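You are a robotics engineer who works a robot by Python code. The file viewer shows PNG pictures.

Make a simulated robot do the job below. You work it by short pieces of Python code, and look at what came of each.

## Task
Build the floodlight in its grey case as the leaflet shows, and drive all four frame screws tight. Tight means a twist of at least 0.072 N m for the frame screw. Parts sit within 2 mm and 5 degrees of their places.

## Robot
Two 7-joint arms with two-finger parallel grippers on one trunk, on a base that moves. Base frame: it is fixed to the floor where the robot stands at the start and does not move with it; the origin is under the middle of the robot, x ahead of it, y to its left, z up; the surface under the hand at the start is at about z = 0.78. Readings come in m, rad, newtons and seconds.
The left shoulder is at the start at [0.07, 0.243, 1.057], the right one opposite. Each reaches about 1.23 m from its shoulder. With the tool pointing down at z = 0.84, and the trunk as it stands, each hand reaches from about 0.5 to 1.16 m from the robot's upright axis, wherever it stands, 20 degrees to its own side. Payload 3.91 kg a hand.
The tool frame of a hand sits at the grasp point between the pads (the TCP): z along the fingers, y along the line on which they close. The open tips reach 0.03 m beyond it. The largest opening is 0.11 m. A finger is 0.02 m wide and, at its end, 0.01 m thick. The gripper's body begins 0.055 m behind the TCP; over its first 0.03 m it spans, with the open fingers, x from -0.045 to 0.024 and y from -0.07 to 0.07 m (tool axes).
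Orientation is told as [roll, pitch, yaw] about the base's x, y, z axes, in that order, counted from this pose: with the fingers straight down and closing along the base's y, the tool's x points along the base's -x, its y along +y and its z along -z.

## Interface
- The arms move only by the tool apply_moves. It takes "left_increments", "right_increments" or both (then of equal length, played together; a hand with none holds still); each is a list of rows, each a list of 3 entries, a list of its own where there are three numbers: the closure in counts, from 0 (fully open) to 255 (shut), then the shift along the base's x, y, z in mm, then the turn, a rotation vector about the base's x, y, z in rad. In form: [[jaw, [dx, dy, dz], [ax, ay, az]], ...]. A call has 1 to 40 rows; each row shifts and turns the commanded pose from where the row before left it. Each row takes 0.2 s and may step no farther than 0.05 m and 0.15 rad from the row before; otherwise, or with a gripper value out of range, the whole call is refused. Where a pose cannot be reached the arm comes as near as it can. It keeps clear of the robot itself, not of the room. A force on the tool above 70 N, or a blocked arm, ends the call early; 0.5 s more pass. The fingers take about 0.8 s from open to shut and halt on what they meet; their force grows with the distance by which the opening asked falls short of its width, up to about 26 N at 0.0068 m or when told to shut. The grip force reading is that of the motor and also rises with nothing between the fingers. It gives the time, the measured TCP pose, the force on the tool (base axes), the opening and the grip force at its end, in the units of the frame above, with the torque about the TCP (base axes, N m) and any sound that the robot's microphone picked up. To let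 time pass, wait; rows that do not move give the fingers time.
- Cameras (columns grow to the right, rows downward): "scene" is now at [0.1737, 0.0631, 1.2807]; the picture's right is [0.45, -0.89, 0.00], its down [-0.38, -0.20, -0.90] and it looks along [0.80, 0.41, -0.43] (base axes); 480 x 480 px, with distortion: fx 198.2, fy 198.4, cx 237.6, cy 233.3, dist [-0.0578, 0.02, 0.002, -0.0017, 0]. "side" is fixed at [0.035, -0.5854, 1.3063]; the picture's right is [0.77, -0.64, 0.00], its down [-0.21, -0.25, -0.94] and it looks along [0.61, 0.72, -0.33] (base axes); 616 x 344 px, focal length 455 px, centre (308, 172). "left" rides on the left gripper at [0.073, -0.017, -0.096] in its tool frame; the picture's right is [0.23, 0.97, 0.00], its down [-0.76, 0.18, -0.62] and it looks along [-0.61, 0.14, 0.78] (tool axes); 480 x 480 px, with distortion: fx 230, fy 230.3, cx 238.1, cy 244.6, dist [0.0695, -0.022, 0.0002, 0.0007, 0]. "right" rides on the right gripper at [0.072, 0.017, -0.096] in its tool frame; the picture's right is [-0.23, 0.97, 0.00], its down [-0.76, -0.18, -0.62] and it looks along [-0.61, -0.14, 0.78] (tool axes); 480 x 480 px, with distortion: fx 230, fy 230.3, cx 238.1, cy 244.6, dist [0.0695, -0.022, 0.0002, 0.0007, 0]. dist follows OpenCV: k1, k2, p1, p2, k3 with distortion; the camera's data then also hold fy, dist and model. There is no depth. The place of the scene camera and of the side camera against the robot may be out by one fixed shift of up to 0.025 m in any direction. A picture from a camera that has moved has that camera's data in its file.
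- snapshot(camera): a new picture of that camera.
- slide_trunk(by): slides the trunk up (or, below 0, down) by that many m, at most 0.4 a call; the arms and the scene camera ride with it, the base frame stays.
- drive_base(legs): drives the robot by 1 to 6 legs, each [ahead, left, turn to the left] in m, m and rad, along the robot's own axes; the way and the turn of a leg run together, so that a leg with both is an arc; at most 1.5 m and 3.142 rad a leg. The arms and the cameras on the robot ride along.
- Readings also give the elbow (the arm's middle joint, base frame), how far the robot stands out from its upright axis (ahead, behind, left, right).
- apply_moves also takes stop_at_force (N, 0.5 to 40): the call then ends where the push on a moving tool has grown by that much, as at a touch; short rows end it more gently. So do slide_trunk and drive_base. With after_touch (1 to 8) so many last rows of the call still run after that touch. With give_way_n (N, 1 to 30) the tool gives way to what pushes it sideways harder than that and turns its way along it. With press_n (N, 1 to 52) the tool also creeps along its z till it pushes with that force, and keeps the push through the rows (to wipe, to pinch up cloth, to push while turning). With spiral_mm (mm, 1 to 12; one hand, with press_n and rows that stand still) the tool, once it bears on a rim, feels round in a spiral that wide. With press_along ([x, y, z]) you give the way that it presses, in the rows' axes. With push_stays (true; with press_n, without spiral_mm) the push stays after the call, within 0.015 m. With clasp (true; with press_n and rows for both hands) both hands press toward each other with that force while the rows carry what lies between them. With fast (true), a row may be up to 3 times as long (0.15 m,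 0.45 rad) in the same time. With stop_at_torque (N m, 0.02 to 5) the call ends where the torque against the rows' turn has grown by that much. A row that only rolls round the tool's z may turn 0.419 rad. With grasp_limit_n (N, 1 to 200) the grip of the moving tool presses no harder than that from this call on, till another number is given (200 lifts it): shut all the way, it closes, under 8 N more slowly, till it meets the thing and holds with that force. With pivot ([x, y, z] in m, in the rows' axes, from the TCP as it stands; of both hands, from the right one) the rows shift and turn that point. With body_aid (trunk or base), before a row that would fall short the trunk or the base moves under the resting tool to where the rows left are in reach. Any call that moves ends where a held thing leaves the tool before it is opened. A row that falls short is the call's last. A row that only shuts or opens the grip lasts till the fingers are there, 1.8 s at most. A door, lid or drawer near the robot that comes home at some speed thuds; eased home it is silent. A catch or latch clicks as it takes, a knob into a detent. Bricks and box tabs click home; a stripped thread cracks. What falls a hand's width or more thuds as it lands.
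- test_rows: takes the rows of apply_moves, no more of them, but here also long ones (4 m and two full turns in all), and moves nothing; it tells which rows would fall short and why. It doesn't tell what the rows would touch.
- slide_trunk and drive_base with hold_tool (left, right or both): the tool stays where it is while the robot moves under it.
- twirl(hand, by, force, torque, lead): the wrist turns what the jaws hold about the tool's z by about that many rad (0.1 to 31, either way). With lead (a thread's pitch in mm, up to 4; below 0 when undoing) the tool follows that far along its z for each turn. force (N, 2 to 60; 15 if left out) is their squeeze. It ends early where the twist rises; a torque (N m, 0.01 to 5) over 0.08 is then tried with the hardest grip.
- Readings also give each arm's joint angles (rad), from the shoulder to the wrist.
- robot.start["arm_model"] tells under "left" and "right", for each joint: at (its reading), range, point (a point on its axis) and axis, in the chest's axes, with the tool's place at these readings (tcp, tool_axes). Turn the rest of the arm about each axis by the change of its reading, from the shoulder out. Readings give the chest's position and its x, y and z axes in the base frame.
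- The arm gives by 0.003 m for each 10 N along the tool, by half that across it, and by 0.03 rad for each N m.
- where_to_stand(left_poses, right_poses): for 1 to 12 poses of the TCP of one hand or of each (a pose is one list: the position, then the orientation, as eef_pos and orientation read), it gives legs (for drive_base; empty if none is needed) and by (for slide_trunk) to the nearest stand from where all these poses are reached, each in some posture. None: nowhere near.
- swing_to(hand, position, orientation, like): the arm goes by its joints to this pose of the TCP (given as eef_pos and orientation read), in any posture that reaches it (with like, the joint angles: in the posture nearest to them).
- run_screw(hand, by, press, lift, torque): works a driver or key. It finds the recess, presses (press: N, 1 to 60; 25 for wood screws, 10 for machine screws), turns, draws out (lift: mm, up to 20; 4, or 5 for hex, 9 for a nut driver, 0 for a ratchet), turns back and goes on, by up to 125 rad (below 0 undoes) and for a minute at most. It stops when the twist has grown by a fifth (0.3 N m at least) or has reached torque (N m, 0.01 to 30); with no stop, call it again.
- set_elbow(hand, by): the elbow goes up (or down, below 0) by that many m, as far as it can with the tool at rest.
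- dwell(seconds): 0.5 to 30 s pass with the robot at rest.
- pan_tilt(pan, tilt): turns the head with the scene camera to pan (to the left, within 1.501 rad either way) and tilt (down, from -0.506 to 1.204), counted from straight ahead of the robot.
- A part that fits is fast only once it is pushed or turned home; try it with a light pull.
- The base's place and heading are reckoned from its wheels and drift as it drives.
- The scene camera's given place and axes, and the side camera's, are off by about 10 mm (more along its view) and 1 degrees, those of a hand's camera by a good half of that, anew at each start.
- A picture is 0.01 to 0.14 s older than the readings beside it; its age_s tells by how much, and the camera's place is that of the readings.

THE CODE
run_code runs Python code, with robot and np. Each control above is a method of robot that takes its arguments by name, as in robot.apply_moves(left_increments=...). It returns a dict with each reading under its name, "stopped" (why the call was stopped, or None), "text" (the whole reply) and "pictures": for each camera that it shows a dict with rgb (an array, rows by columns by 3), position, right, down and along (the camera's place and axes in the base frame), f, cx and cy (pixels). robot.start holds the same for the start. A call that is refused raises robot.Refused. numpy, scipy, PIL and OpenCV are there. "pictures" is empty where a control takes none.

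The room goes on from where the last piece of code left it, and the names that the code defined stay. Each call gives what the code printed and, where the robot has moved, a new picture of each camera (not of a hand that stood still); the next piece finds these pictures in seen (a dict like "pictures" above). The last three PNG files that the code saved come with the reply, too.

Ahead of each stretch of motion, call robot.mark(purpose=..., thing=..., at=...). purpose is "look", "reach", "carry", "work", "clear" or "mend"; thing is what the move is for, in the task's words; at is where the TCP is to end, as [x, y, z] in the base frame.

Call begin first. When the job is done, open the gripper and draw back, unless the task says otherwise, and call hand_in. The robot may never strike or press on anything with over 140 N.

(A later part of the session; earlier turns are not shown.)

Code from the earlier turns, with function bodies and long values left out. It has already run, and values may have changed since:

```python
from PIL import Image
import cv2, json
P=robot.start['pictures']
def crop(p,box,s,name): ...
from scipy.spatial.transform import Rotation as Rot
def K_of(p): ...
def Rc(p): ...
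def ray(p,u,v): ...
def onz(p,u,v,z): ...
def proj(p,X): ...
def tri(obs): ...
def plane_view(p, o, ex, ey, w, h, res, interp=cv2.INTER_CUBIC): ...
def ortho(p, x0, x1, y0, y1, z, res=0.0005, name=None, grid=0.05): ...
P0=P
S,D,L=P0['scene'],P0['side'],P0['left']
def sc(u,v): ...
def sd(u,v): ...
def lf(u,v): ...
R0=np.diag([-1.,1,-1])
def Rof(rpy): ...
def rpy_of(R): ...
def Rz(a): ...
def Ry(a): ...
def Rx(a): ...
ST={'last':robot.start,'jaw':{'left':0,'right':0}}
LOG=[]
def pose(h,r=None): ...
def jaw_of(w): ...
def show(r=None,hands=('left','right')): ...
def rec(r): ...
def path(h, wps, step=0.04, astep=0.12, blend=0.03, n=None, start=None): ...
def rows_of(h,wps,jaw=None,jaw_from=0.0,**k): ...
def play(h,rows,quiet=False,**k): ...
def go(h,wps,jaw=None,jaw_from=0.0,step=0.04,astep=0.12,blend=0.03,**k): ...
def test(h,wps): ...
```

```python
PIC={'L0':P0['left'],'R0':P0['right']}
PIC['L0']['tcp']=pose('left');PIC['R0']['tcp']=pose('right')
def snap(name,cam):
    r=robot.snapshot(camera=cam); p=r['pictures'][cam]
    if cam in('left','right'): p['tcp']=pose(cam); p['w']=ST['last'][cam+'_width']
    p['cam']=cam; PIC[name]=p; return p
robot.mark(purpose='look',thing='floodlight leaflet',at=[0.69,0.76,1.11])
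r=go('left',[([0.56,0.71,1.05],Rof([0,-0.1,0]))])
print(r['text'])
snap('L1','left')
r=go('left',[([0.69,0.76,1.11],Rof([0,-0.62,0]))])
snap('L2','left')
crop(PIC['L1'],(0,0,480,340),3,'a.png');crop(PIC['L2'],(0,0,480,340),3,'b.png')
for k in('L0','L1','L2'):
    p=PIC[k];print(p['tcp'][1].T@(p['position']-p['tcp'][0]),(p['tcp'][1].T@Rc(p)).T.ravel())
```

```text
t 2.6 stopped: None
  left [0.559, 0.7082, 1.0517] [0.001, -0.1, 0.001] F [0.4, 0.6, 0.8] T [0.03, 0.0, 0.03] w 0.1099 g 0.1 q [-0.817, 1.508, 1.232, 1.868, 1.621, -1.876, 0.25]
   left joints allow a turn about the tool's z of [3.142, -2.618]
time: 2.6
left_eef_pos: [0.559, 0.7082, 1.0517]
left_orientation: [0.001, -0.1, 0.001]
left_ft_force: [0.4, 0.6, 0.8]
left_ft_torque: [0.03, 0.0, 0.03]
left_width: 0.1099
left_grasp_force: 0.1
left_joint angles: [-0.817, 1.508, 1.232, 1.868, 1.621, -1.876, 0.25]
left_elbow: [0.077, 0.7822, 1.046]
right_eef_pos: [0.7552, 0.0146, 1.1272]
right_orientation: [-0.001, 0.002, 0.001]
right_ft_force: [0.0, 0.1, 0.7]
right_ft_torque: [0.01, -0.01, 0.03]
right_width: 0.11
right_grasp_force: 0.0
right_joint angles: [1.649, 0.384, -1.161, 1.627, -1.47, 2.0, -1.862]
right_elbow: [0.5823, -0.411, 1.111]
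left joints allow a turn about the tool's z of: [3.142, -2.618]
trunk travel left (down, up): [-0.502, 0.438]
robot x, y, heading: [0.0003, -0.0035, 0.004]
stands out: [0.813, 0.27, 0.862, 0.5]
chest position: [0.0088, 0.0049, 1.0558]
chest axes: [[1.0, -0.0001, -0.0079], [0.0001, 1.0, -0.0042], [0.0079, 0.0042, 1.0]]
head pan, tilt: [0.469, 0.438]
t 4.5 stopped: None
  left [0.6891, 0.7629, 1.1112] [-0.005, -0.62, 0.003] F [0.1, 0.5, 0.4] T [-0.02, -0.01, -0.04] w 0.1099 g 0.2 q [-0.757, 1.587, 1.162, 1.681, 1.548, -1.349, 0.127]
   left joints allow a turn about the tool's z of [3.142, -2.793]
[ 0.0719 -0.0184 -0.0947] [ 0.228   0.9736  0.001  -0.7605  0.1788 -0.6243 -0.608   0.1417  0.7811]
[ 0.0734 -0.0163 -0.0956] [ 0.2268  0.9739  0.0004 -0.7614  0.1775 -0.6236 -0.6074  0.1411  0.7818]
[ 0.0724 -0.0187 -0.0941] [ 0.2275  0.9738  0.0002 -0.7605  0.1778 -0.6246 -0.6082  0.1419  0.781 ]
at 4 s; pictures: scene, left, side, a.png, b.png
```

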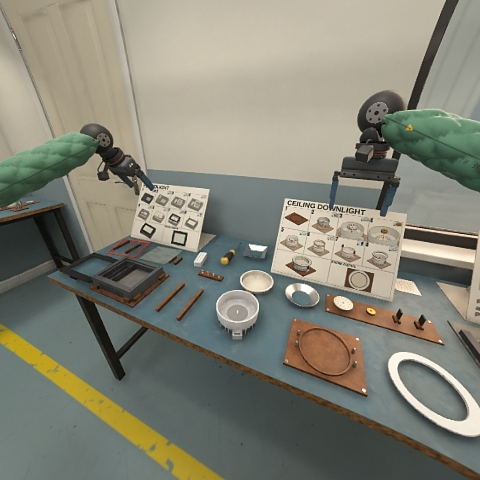

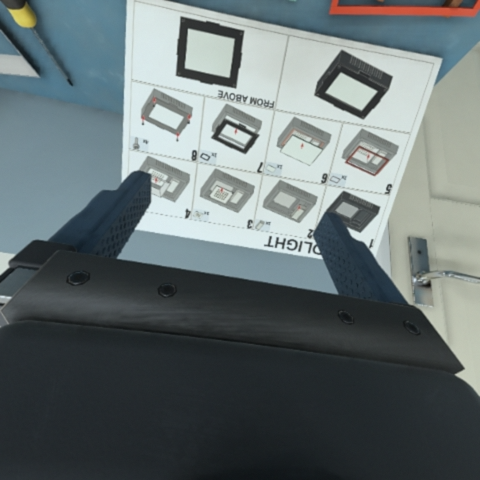

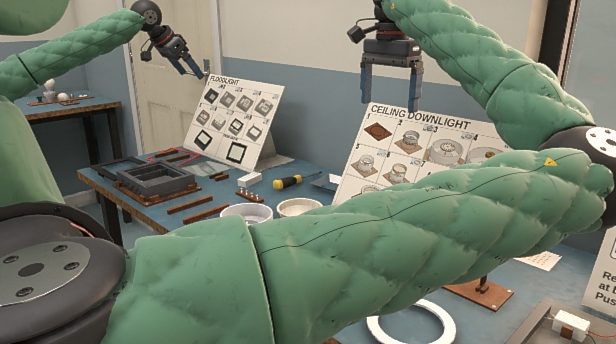

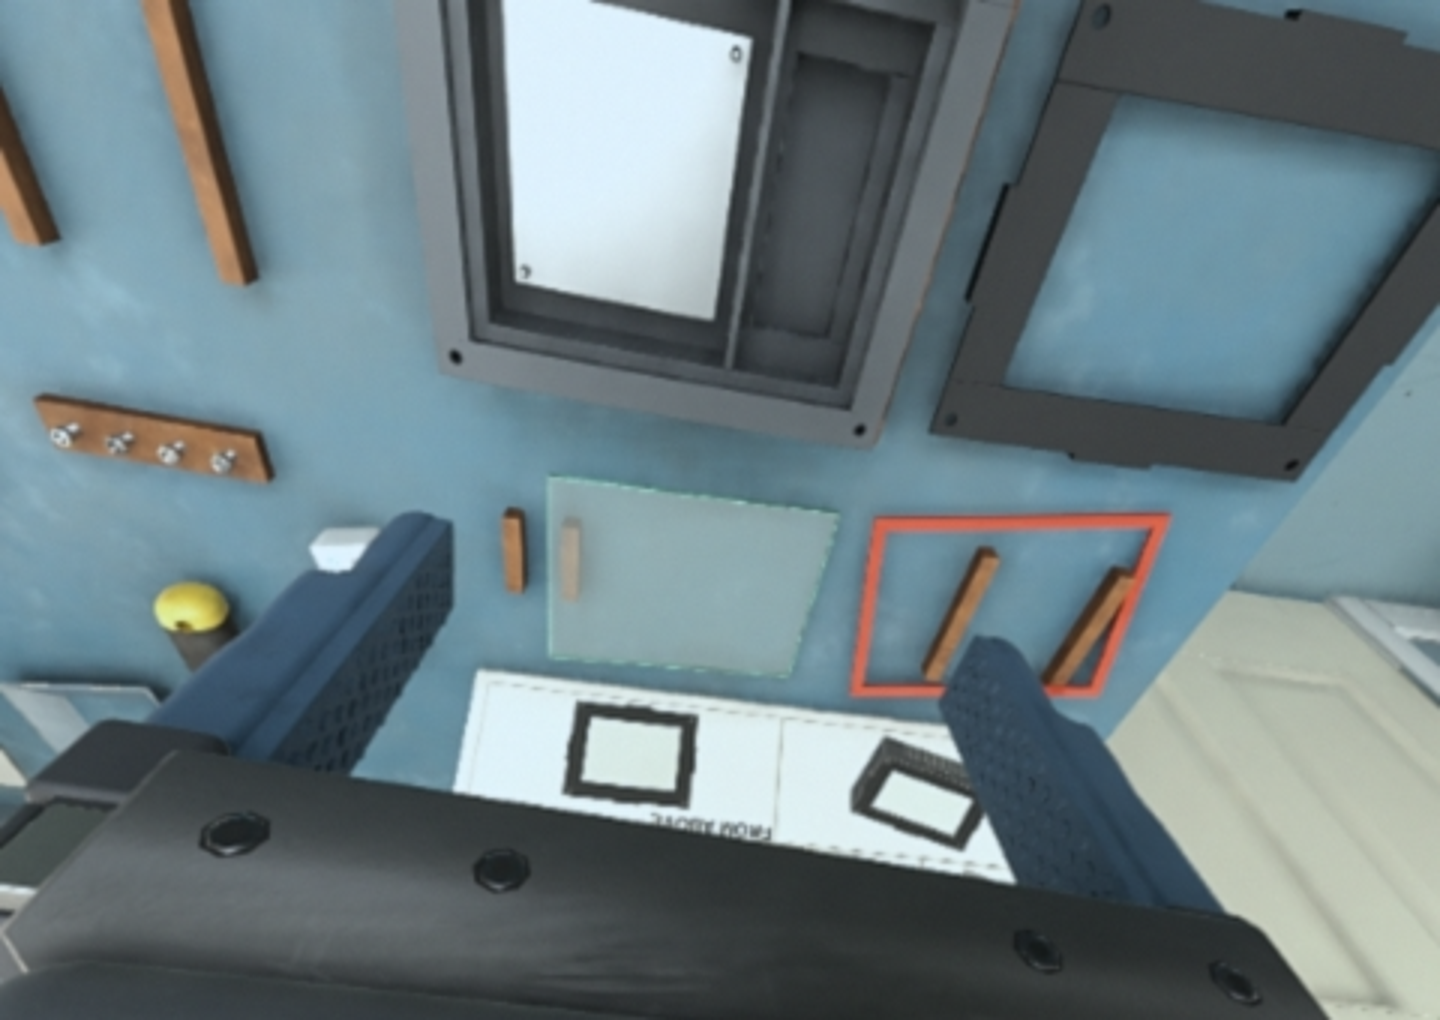

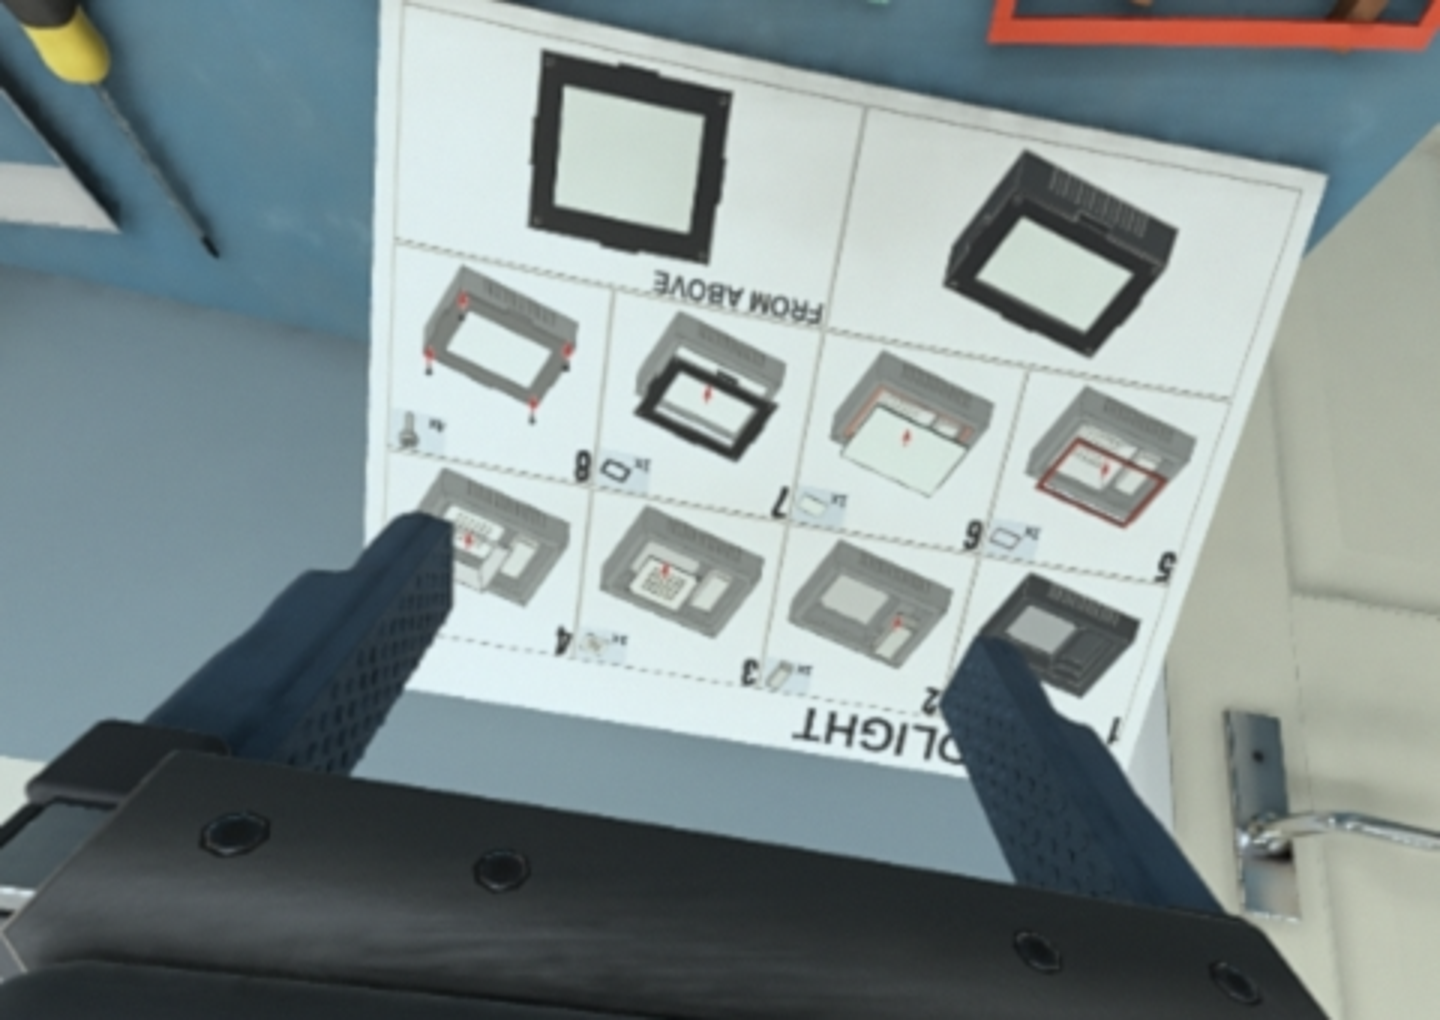

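```python
def avgsnap(name,cam,n=4):
    ims=[]
    for i in range(n):
        p=snap(name,cam); ims.append(p['rgb'].astype(float))
    p['rgb']=np.clip(np.mean(ims,0)+.5,0,255).astype('u1'); return p
im=Image.fromarray(PIC['L2']['rgb']).rotate(180)
im.crop((70,235,360,400)).resize((290*5,165*5),Image.LANCZOS).save('a.png')
im.crop((40,375,350,480)).resize((310*5,105*5),Image.LANCZOS).save('b.png')
ortho(PIC['L1'],0.38,0.85,0.35,1.05,0.785,0.0005,'c.png',0.05)
```

```text
at 4 s; pictures: a.png, b.png, c.png
```

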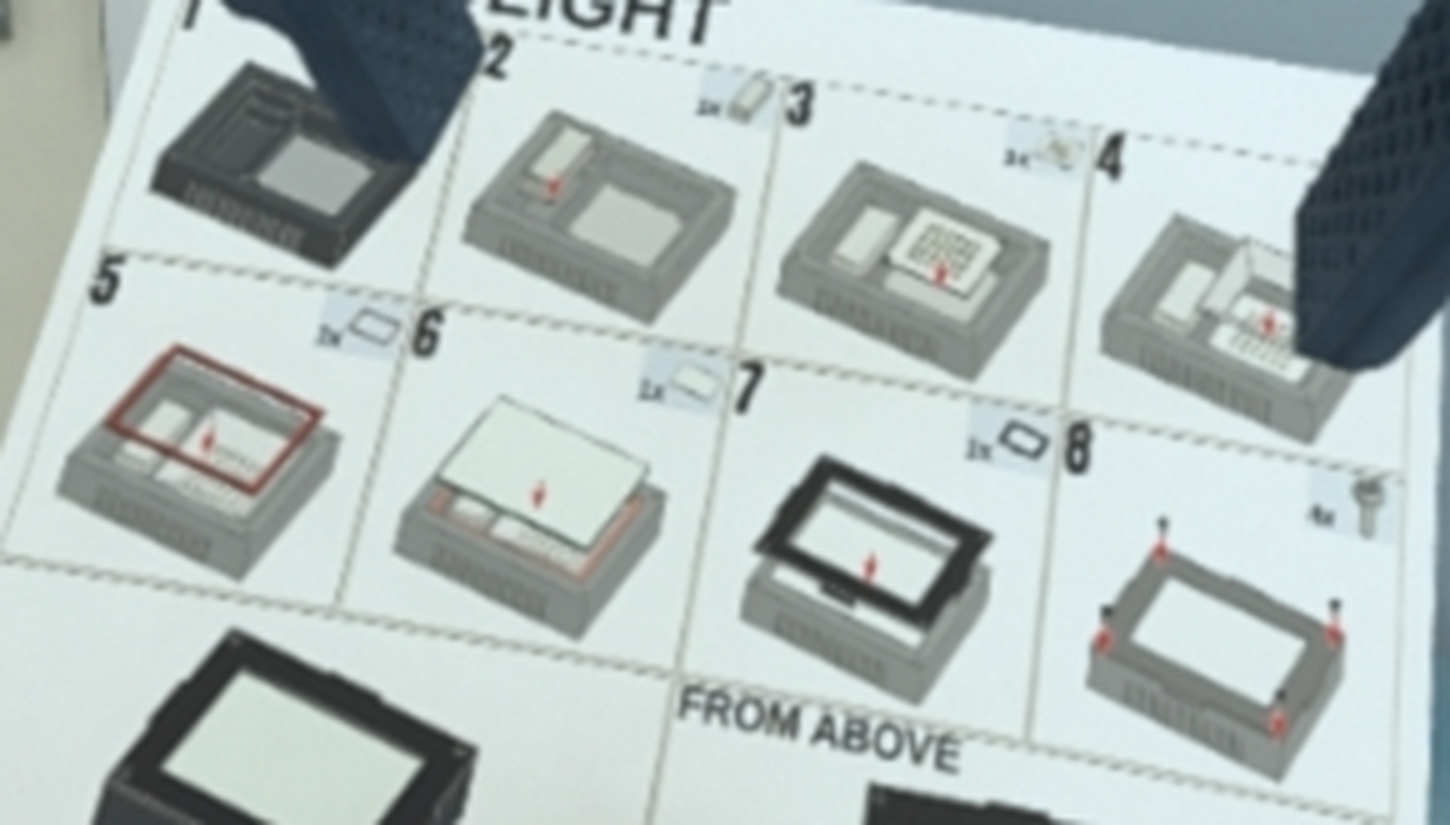

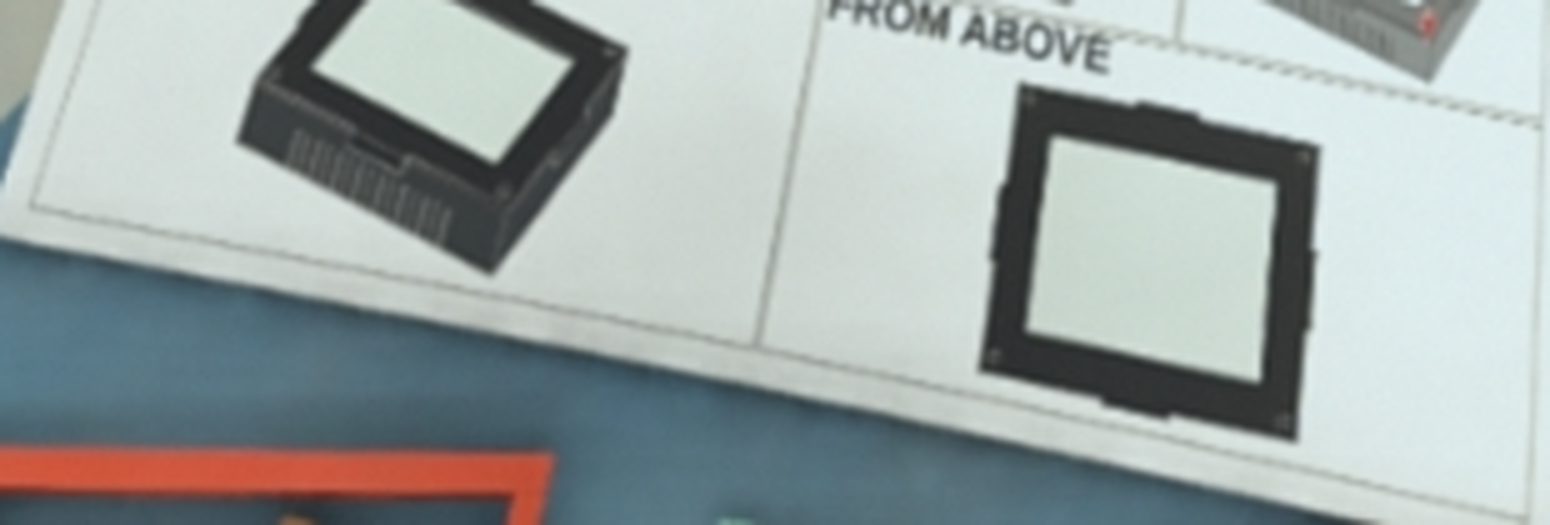

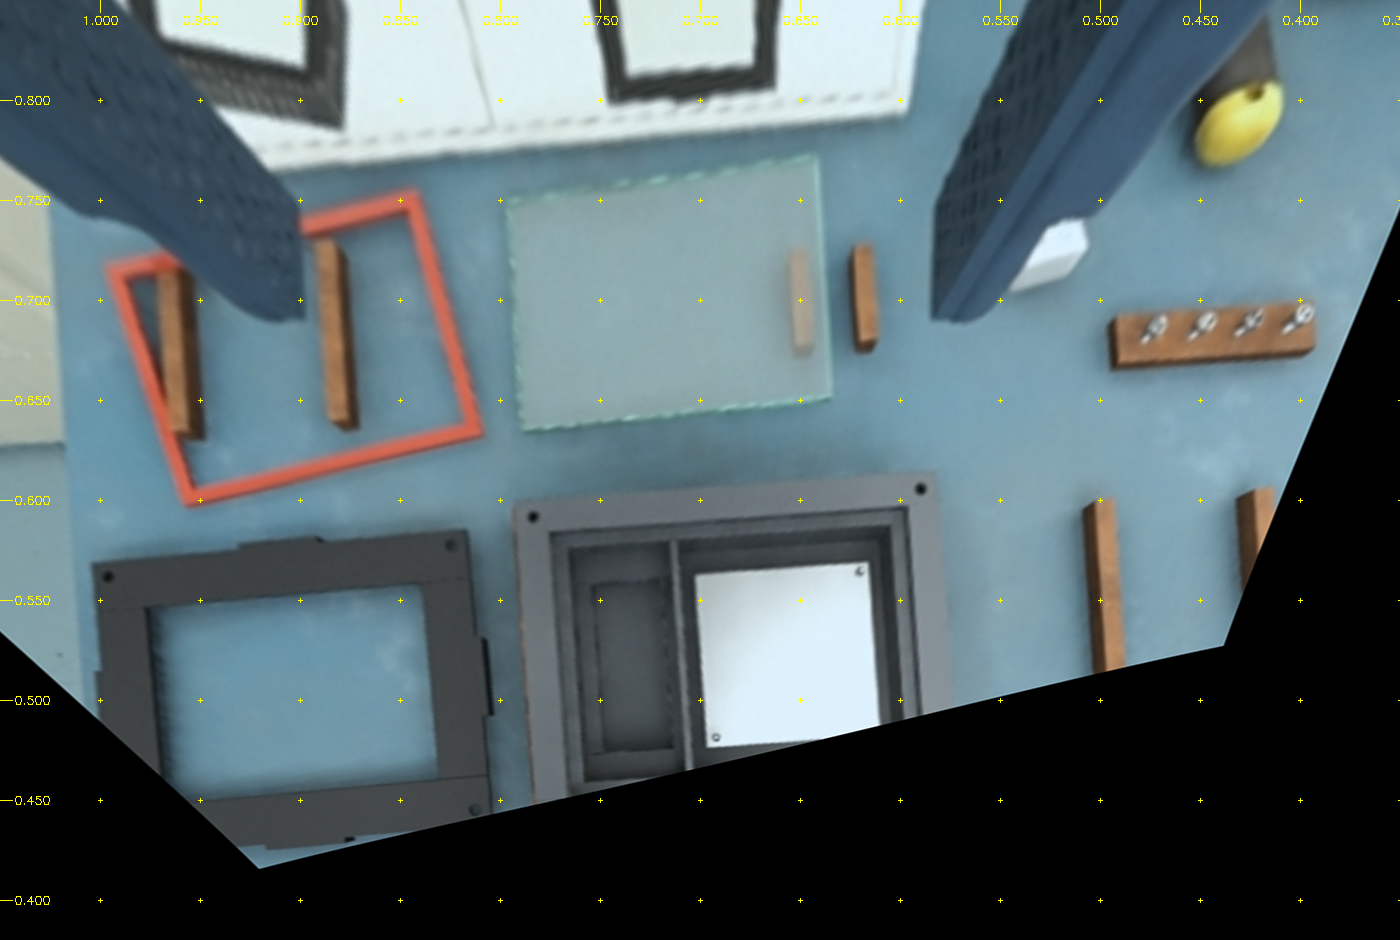

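```python
def overlay(p,box,s,name,pts=(),lines=(),col=(255,0,0),gain=1.0,ticks=True):
    a=np.clip(p['rgb'].astype(float)*gain,0,255).astype('u1')
    im=np.array(Image.fromarray(a).crop(box).resize((int((box[2]-box[0])*s),int((box[3]-box[1])*s)),Image.BICUBIC))
    f=lambda uv:((np.array(uv)+.5-np.array(box[:2]))*s-.5)
    for X in pts:
        uv=f(proj(p,X)[0]); cv2.drawMarker(im,(int(round(uv[0])),int(round(uv[1]))),col,cv2.MARKER_CROSS,9,1)
    for Ls in lines:
        Ls=np.array(Ls);Q=np.concatenate([np.linspace(Ls[i],Ls[i+1],12) for i in range(len(Ls)-1)])
        cv2.polylines(im,[np.round(np.clip(f(proj(p,Q)),-1e4,1e4)*8).astype(np.int32)],False,col,1,cv2.LINE_AA,3)
    if ticks:
        st=10 if s>=4 else 20
        for u in range(-(-box[0]//st)*st,box[2],st):
            c=int(round(f((u,0))[0]));cv2.line(im,(c,0),(c,8),(255,255,0),1);cv2.putText(im,str(u),(c-12,20),0,0.38,(255,255,0),1)
        for v in range(-(-box[1]//st)*st,box[3],st):
            c=int(round(f((0,v))[1]));cv2.line(im,(0,c),(8,c),(255,255,0),1);cv2.putText(im,str(v),(10,c+4),0,0.38,(255,255,0),1)
    if name: Image.fromarray(im).save(name)
    return im
NOM={'left':(np.array([0.0725,-0.017,-0.096]),np.array([[0.2272,0.9738,0],[-0.7611,0.1776,-0.6239],[-0.6076,0.1417,0.7815]]).T),
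     'right':(np.array([0.0725,0.017,-0.096]),np.array([[-0.2272,0.9738,0],[-0.7611,-0.1776,-0.6239],[-0.6076,-0.1417,0.7815]]).T)}
for h in NOM: NOM[h]=(NOM[h][0],Rot.from_matrix(NOM[h][1]).as_matrix())
def tcp_from_cam(p,h):
    R=Rot.from_matrix(Rc(p)).as_matrix()@NOM[h][1].T; return np.array(p['position'])-R@NOM[h][0],R
def finger_lines(T,w):
    out=[]
    for s in(-1,1):
        out.append([T[0]+T[1]@np.array(q) for q in [(-.01,s*w/2,-.03),(-.01,s*w/2,.03),(.01,s*w/2,.03),(.01,s*w/2,-.03)]])
        out.append([T[0]+T[1]@np.array(q) for q in [(.01,s*w/2,.03),(.01,s*(w/2+.01),.03),(.01,s*(w/2+.01),0)]])
    return out
p=PIC['L2'];overlay(p,(20,140,440,330),3.6,'a.png',lines=finger_lines(tcp_from_cam(p,'left'),0.11),gain=1.8)
p=PIC['R0'];overlay(p,(40,140,460,330),3.6,'b.png',lines=finger_lines(tcp_from_cam(p,'right'),0.11),gain=1.5)
print(tcp_from_cam(PIC['R0'],'right'),PIC['R0']['tcp'])
for i in range(3):
    r=robot.snapshot(camera='right');print({k:v for k,v in r.items() if k!='pictures'},r['pictures']['right']['position'])
```

```text
(array([0.7572, 0.0141, 1.1278]), array([[-1.    , -0.0015, -0.0018],
       [-0.0015,  1.    , -0.0004],
       [ 0.0018, -0.0004, -1.    ]])) (array([0.755 , 0.0147, 1.1271]), array([[-1.   , -0.001,  0.   ],
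       [-0.001,  1.   , -0.001],
       [-0.   , -0.001, -1.   ]]))
{'stopped': None, 'text': 'taken', 'taken': ''} [0.685  0.0309 1.2241]
{'stopped': None, 'text': 'taken', 'taken': ''} [0.685  0.0309 1.2241]
{'stopped': None, 'text': 'taken', 'taken': ''} [0.685  0.0309 1.2241]
at 4 s; pictures: a.png, b.png
```

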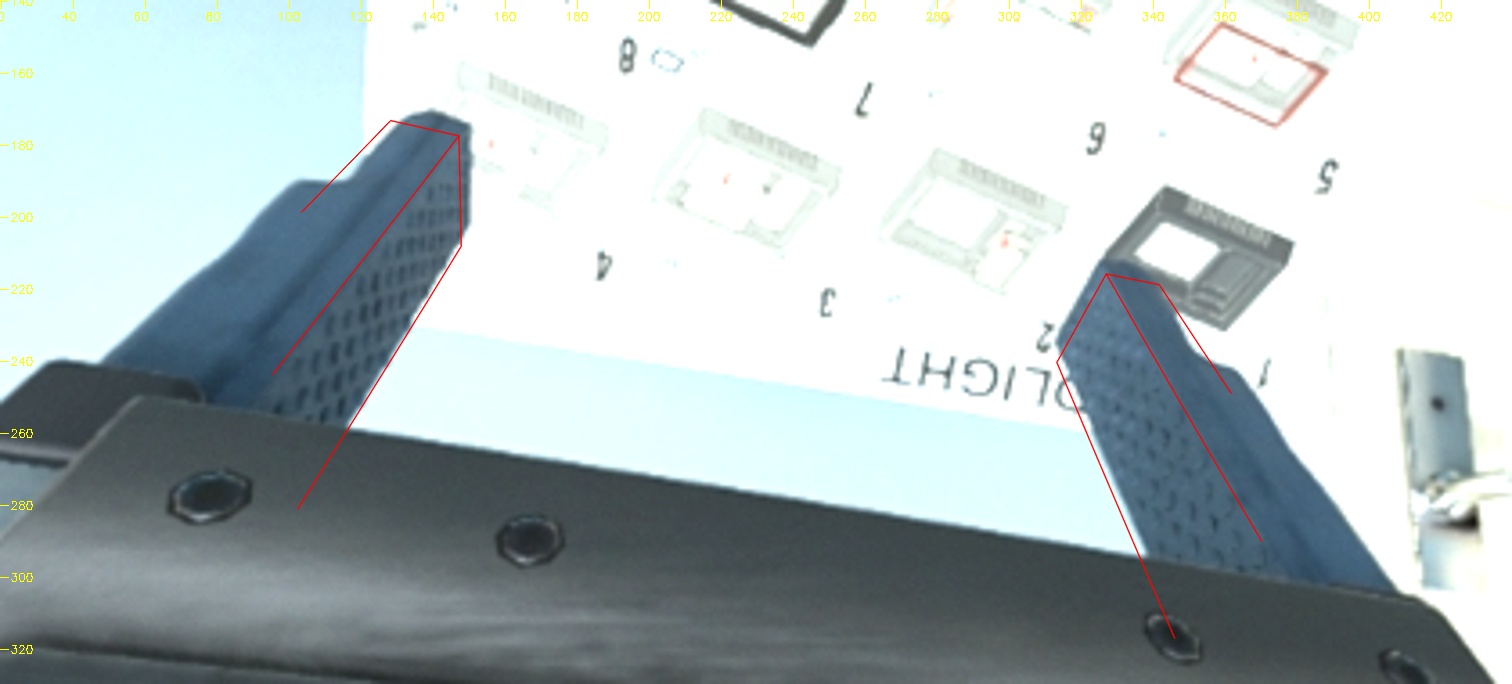

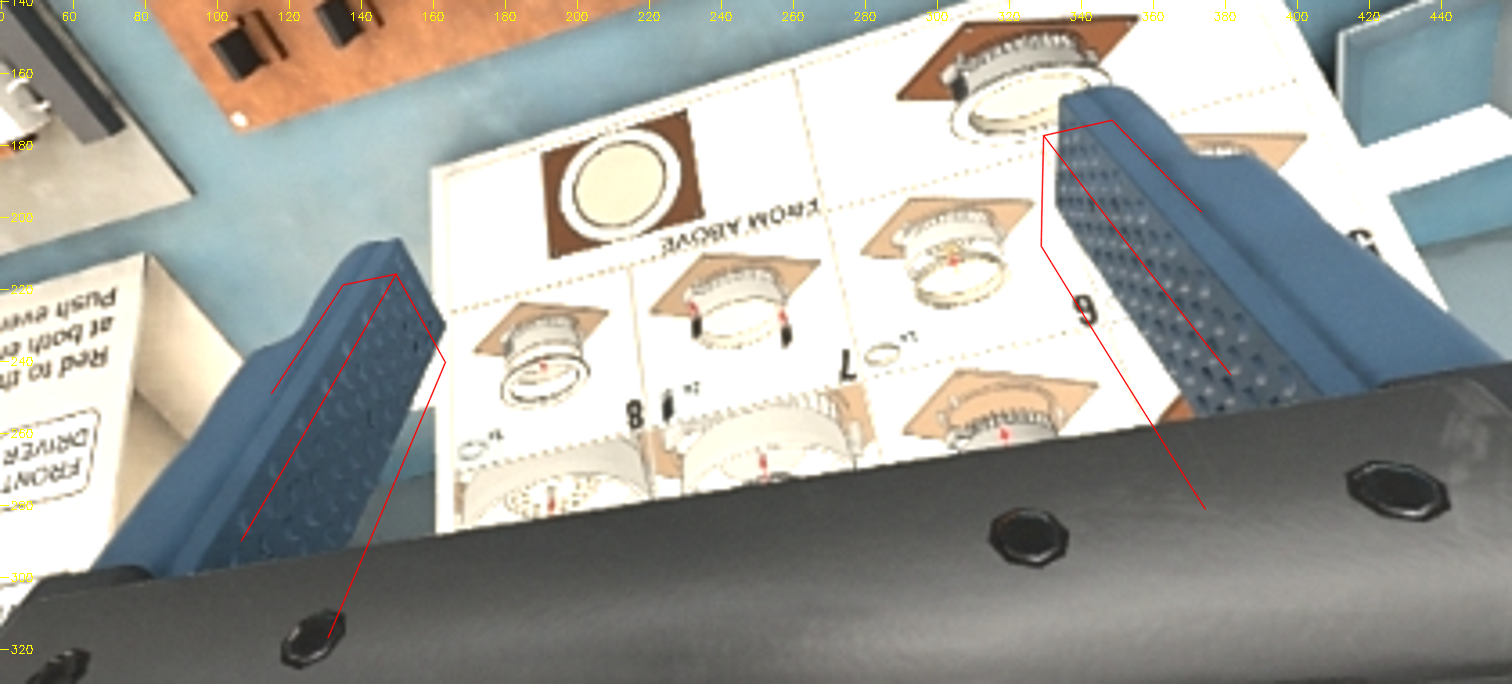

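```python
def tiles(items,name,half=12,s=12,gain=1.0,cols=5,auto=True):
    ims=[]
    for it in items:
        p,u,v=it[:3]; p=PIC[p] if isinstance(p,str) else p
        ui,vi=int(round(u)),int(round(v));box=(ui-half,vi-half,ui+half+1,vi+half+1)
        a=np.array(Image.fromarray(p['rgb']).crop(box).resize(((2*half+1)*s,)*2,Image.BICUBIC)).astype(float)
        if auto: lo,hi=np.percentile(a,[0.2,99.8]);a=(a-lo)/(hi-lo+1e-6)*255
        a=np.clip(a*gain,0,255).astype('u1').copy()
        c=(int(round((u+.5-box[0])*s-.5)),int(round((v+.5-box[1])*s-.5)))
        cv2.drawMarker(a,c,(255,0,0),cv2.MARKER_CROSS,2*s,1)
        cv2.putText(a,'%s %.1f,%.1f'%(it[3] if len(it)>3 else '',u,v),(3,13),0,0.45,(255,0,255),1);a[-1]=0;a[:,-1]=0;ims.append(a)
    while len(ims)%cols: ims.append(ims[0]*0)
    Image.fromarray(np.vstack([np.hstack(ims[i:i+cols]) for i in range(0,len(ims),cols)])).save(name)
def blob(p,u,v,r=4,dark=True):
    p=PIC[p] if isinstance(p,str) else p
    g=p['rgb'].astype(float).mean(2)
    yy,xx=np.mgrid[:g.shape[0],:g.shape[1]]
    for i in range(5):
        d=np.hypot(xx-u,yy-v);ring=(d>r)&(d<r+1.5);bg=np.median(g[ring])
        w=((bg-g) if dark else (g-bg))*(d<=r); w=np.clip(w-0.3*w.max(),0,None)
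        u,v=(w*xx).sum()/w.sum(),(w*yy).sum()/w.sum()
    return round(u,2),round(v,2)
tiles([('L2',150.5,174),('L2',150.5,202),('L2',326.5,211.5),('L2',312.7,235),('L1',150.5,174),('L1',150.5,202),('L1',326.5,211.5),('L1',312.7,235),('R0',151,205.5),('R0',163.7,230),('R0',334,166),('R0',333,197)],'a.png',cols=4)
overlay(PIC['L0'],(90,120,480,300),4,'b.png')
overlay(PIC['L1'],(0,0,480,290),3.3,'c.png');
```

```text
at 4 s; pictures: a.png, b.png, c.png
```

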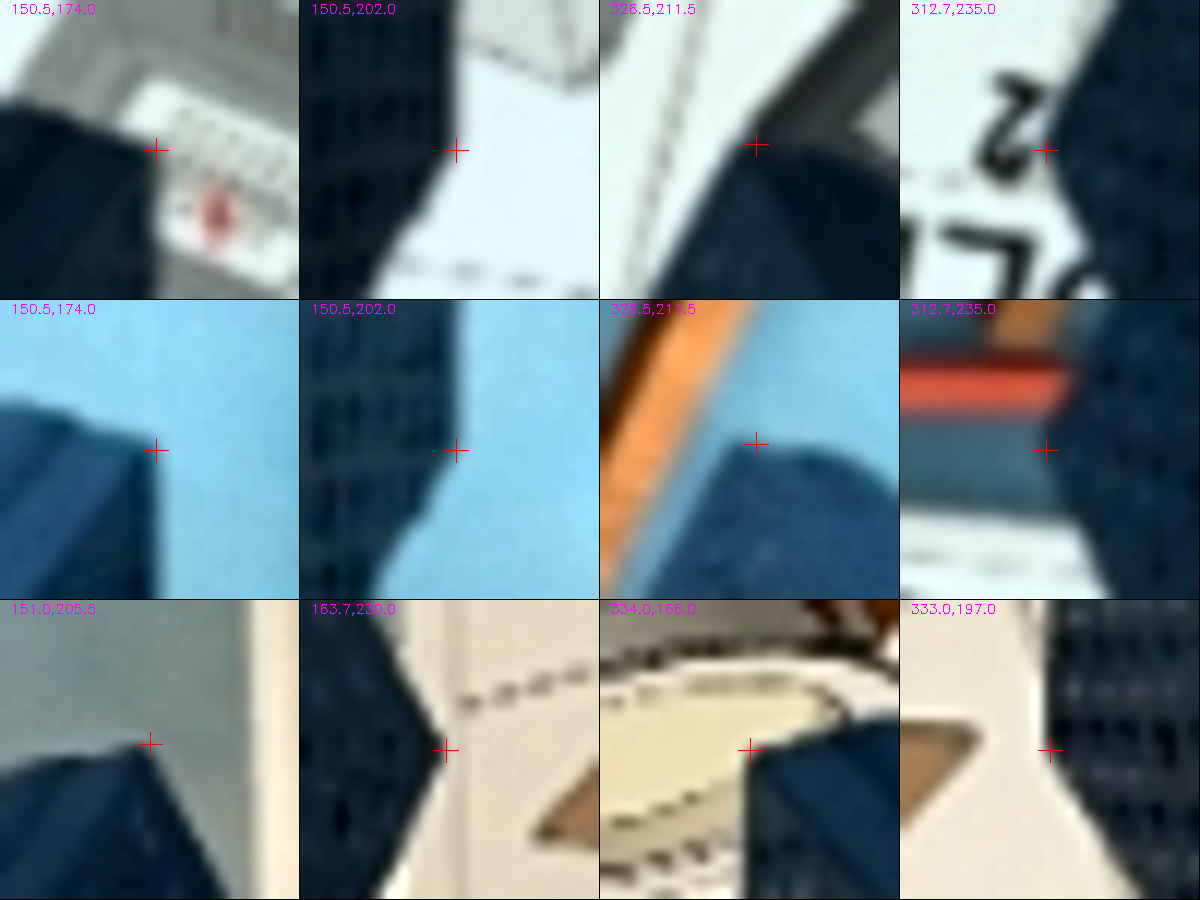

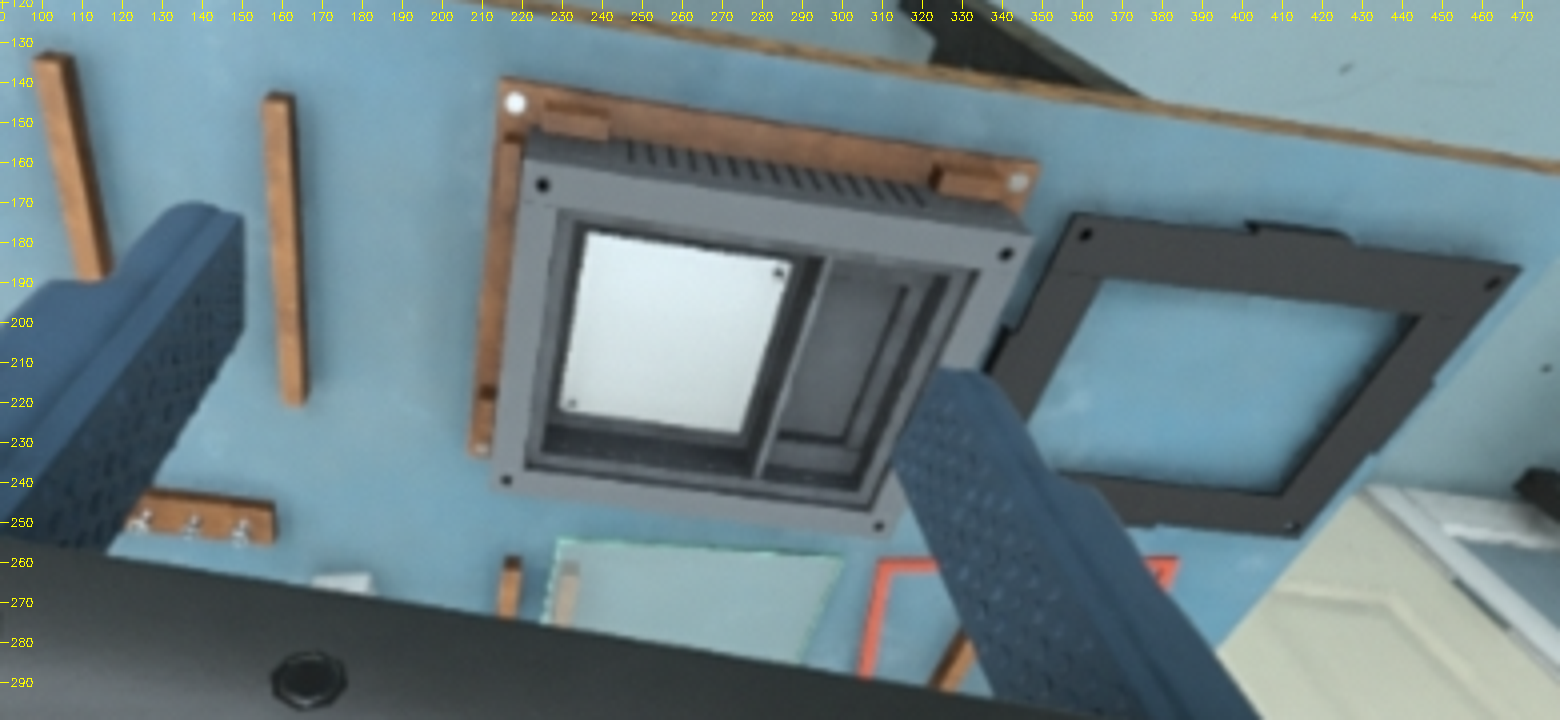

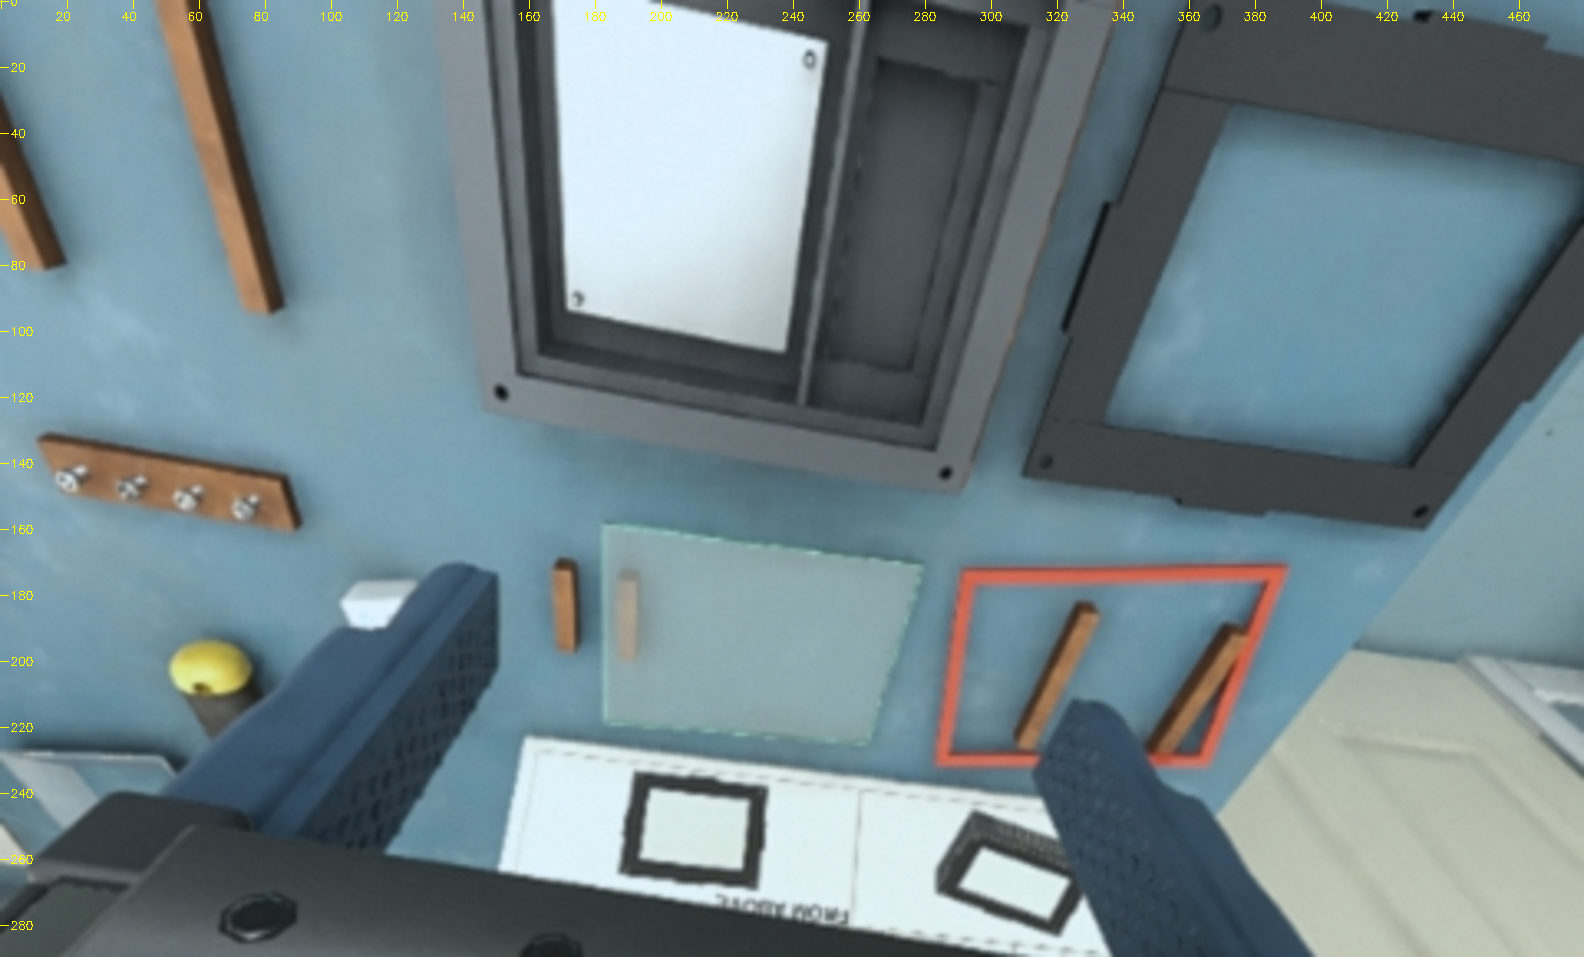

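```python
def corner(p,u,v,w=3):
    p=PIC[p] if isinstance(p,str) else p
    g=cv2.cvtColor(p['rgb'],cv2.COLOR_RGB2GRAY).astype('f4')
    c=cv2.cornerSubPix(g,np.array([[[u,v]]],'f4'),(w,w),(-1,-1),(3,50,1e-3))[0,0]
    return (round(float(c[0]),2),round(float(c[1]),2)) if np.hypot(c[0]-u,c[1]-v)<2 else (u,v)
OBS={}
def add(name,pic,uv): OBS.setdefault(name,{})[pic]=tuple(uv)
add('hBR','L0',blob('L0',216,239.5,2.5));add('hBR','L1',blob('L1',151.5,118.5,3.5))
add('hBL','L0',blob('L0',309,251,2.3));add('hBL','L1',blob('L1',286,143,3))
add('hFR','L0',blob('L0',225,165.6,3));add('hFL','L0',blob('L0',341,183,3))
add('padBR','L0',corner('L0',229,222));add('padBR','L1',corner('L1',171.6,93.6))
add('padBL','L0',corner('L0',275,228));add('padBL','L1',corner('L1',237.6,106.6))
add('padFL','L0',corner('L0',288,185));add('padFL','L1',corner('L1',250.5,12.5))
add('padFR','L0',corner('L0',236,177))
add('frBLi','L0',corner('L0',409,242.5));add('frBLi','L1',corner('L1',426,141))
add('frFRi','L0',corner('L0',365,189));add('frFRi','L1',corner('L1',373.5,31))
add('frBLo','L0',corner('L0',414.5,254));add('frBLo','L1',corner('L1',431.5,160))
add('gkFR','L0',(308.6,259.3));add('gkFR','L1',(291.2,172))
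add('gkFL','L0',(384.7,258.6));add('gkFL','L1',(390.2,170.5))
add('gkBR','L1',(283.2,231.8));add('gkBR','L2',(329.4,13.8))
add('gkBL','L1',(366.8,231.8));add('gkBL','L2',(475,16.3))
add('glFR','L0',(228.5,254));add('glFR','L1',(182.2,157.7))
add('glFL','L0',(300.7,258.8));add('glFL','L1',(279.5,170.5))
add('shFL','L0',(157.7,245));add('shFL','L1',(87,143.5))
add('lfBR','L1',corner('L1',158.6,222.8))
add('lf1','L1',corner('L1',192,233.5));add('lf1','L2',corner('L2',180.3,16.3))
add('lf2','L1',corner('L1',232.2,237.8));add('lf2','L2',corner('L2',244,30.3))
add('lf3','L1',corner('L1',187.3,264.5));add('lf3','L2',corner('L2',175.3,75.3))
add('lf4','L1',corner('L1',229.3,269));add('lf4','L2',corner('L2',236,88))
add('lf5','L1',corner('L1',295,245.5));add('lf5','L2',corner('L2',341.3,49.3))
add('lf6','L1',corner('L1',320.7,283));add('lf6','L2',corner('L2',363.3,118.7))
def showobs(names,fn,pics=None,**k):
    tiles([(pc,*uv,n+' '+pc) for n in names for pc,uv in OBS[n].items() if pics is None or pc in pics],fn,**k)
showobs(OBS,'a.png',half=8,s=11,cols=8)
```

```text
at 4 s; pictures: a.png
```

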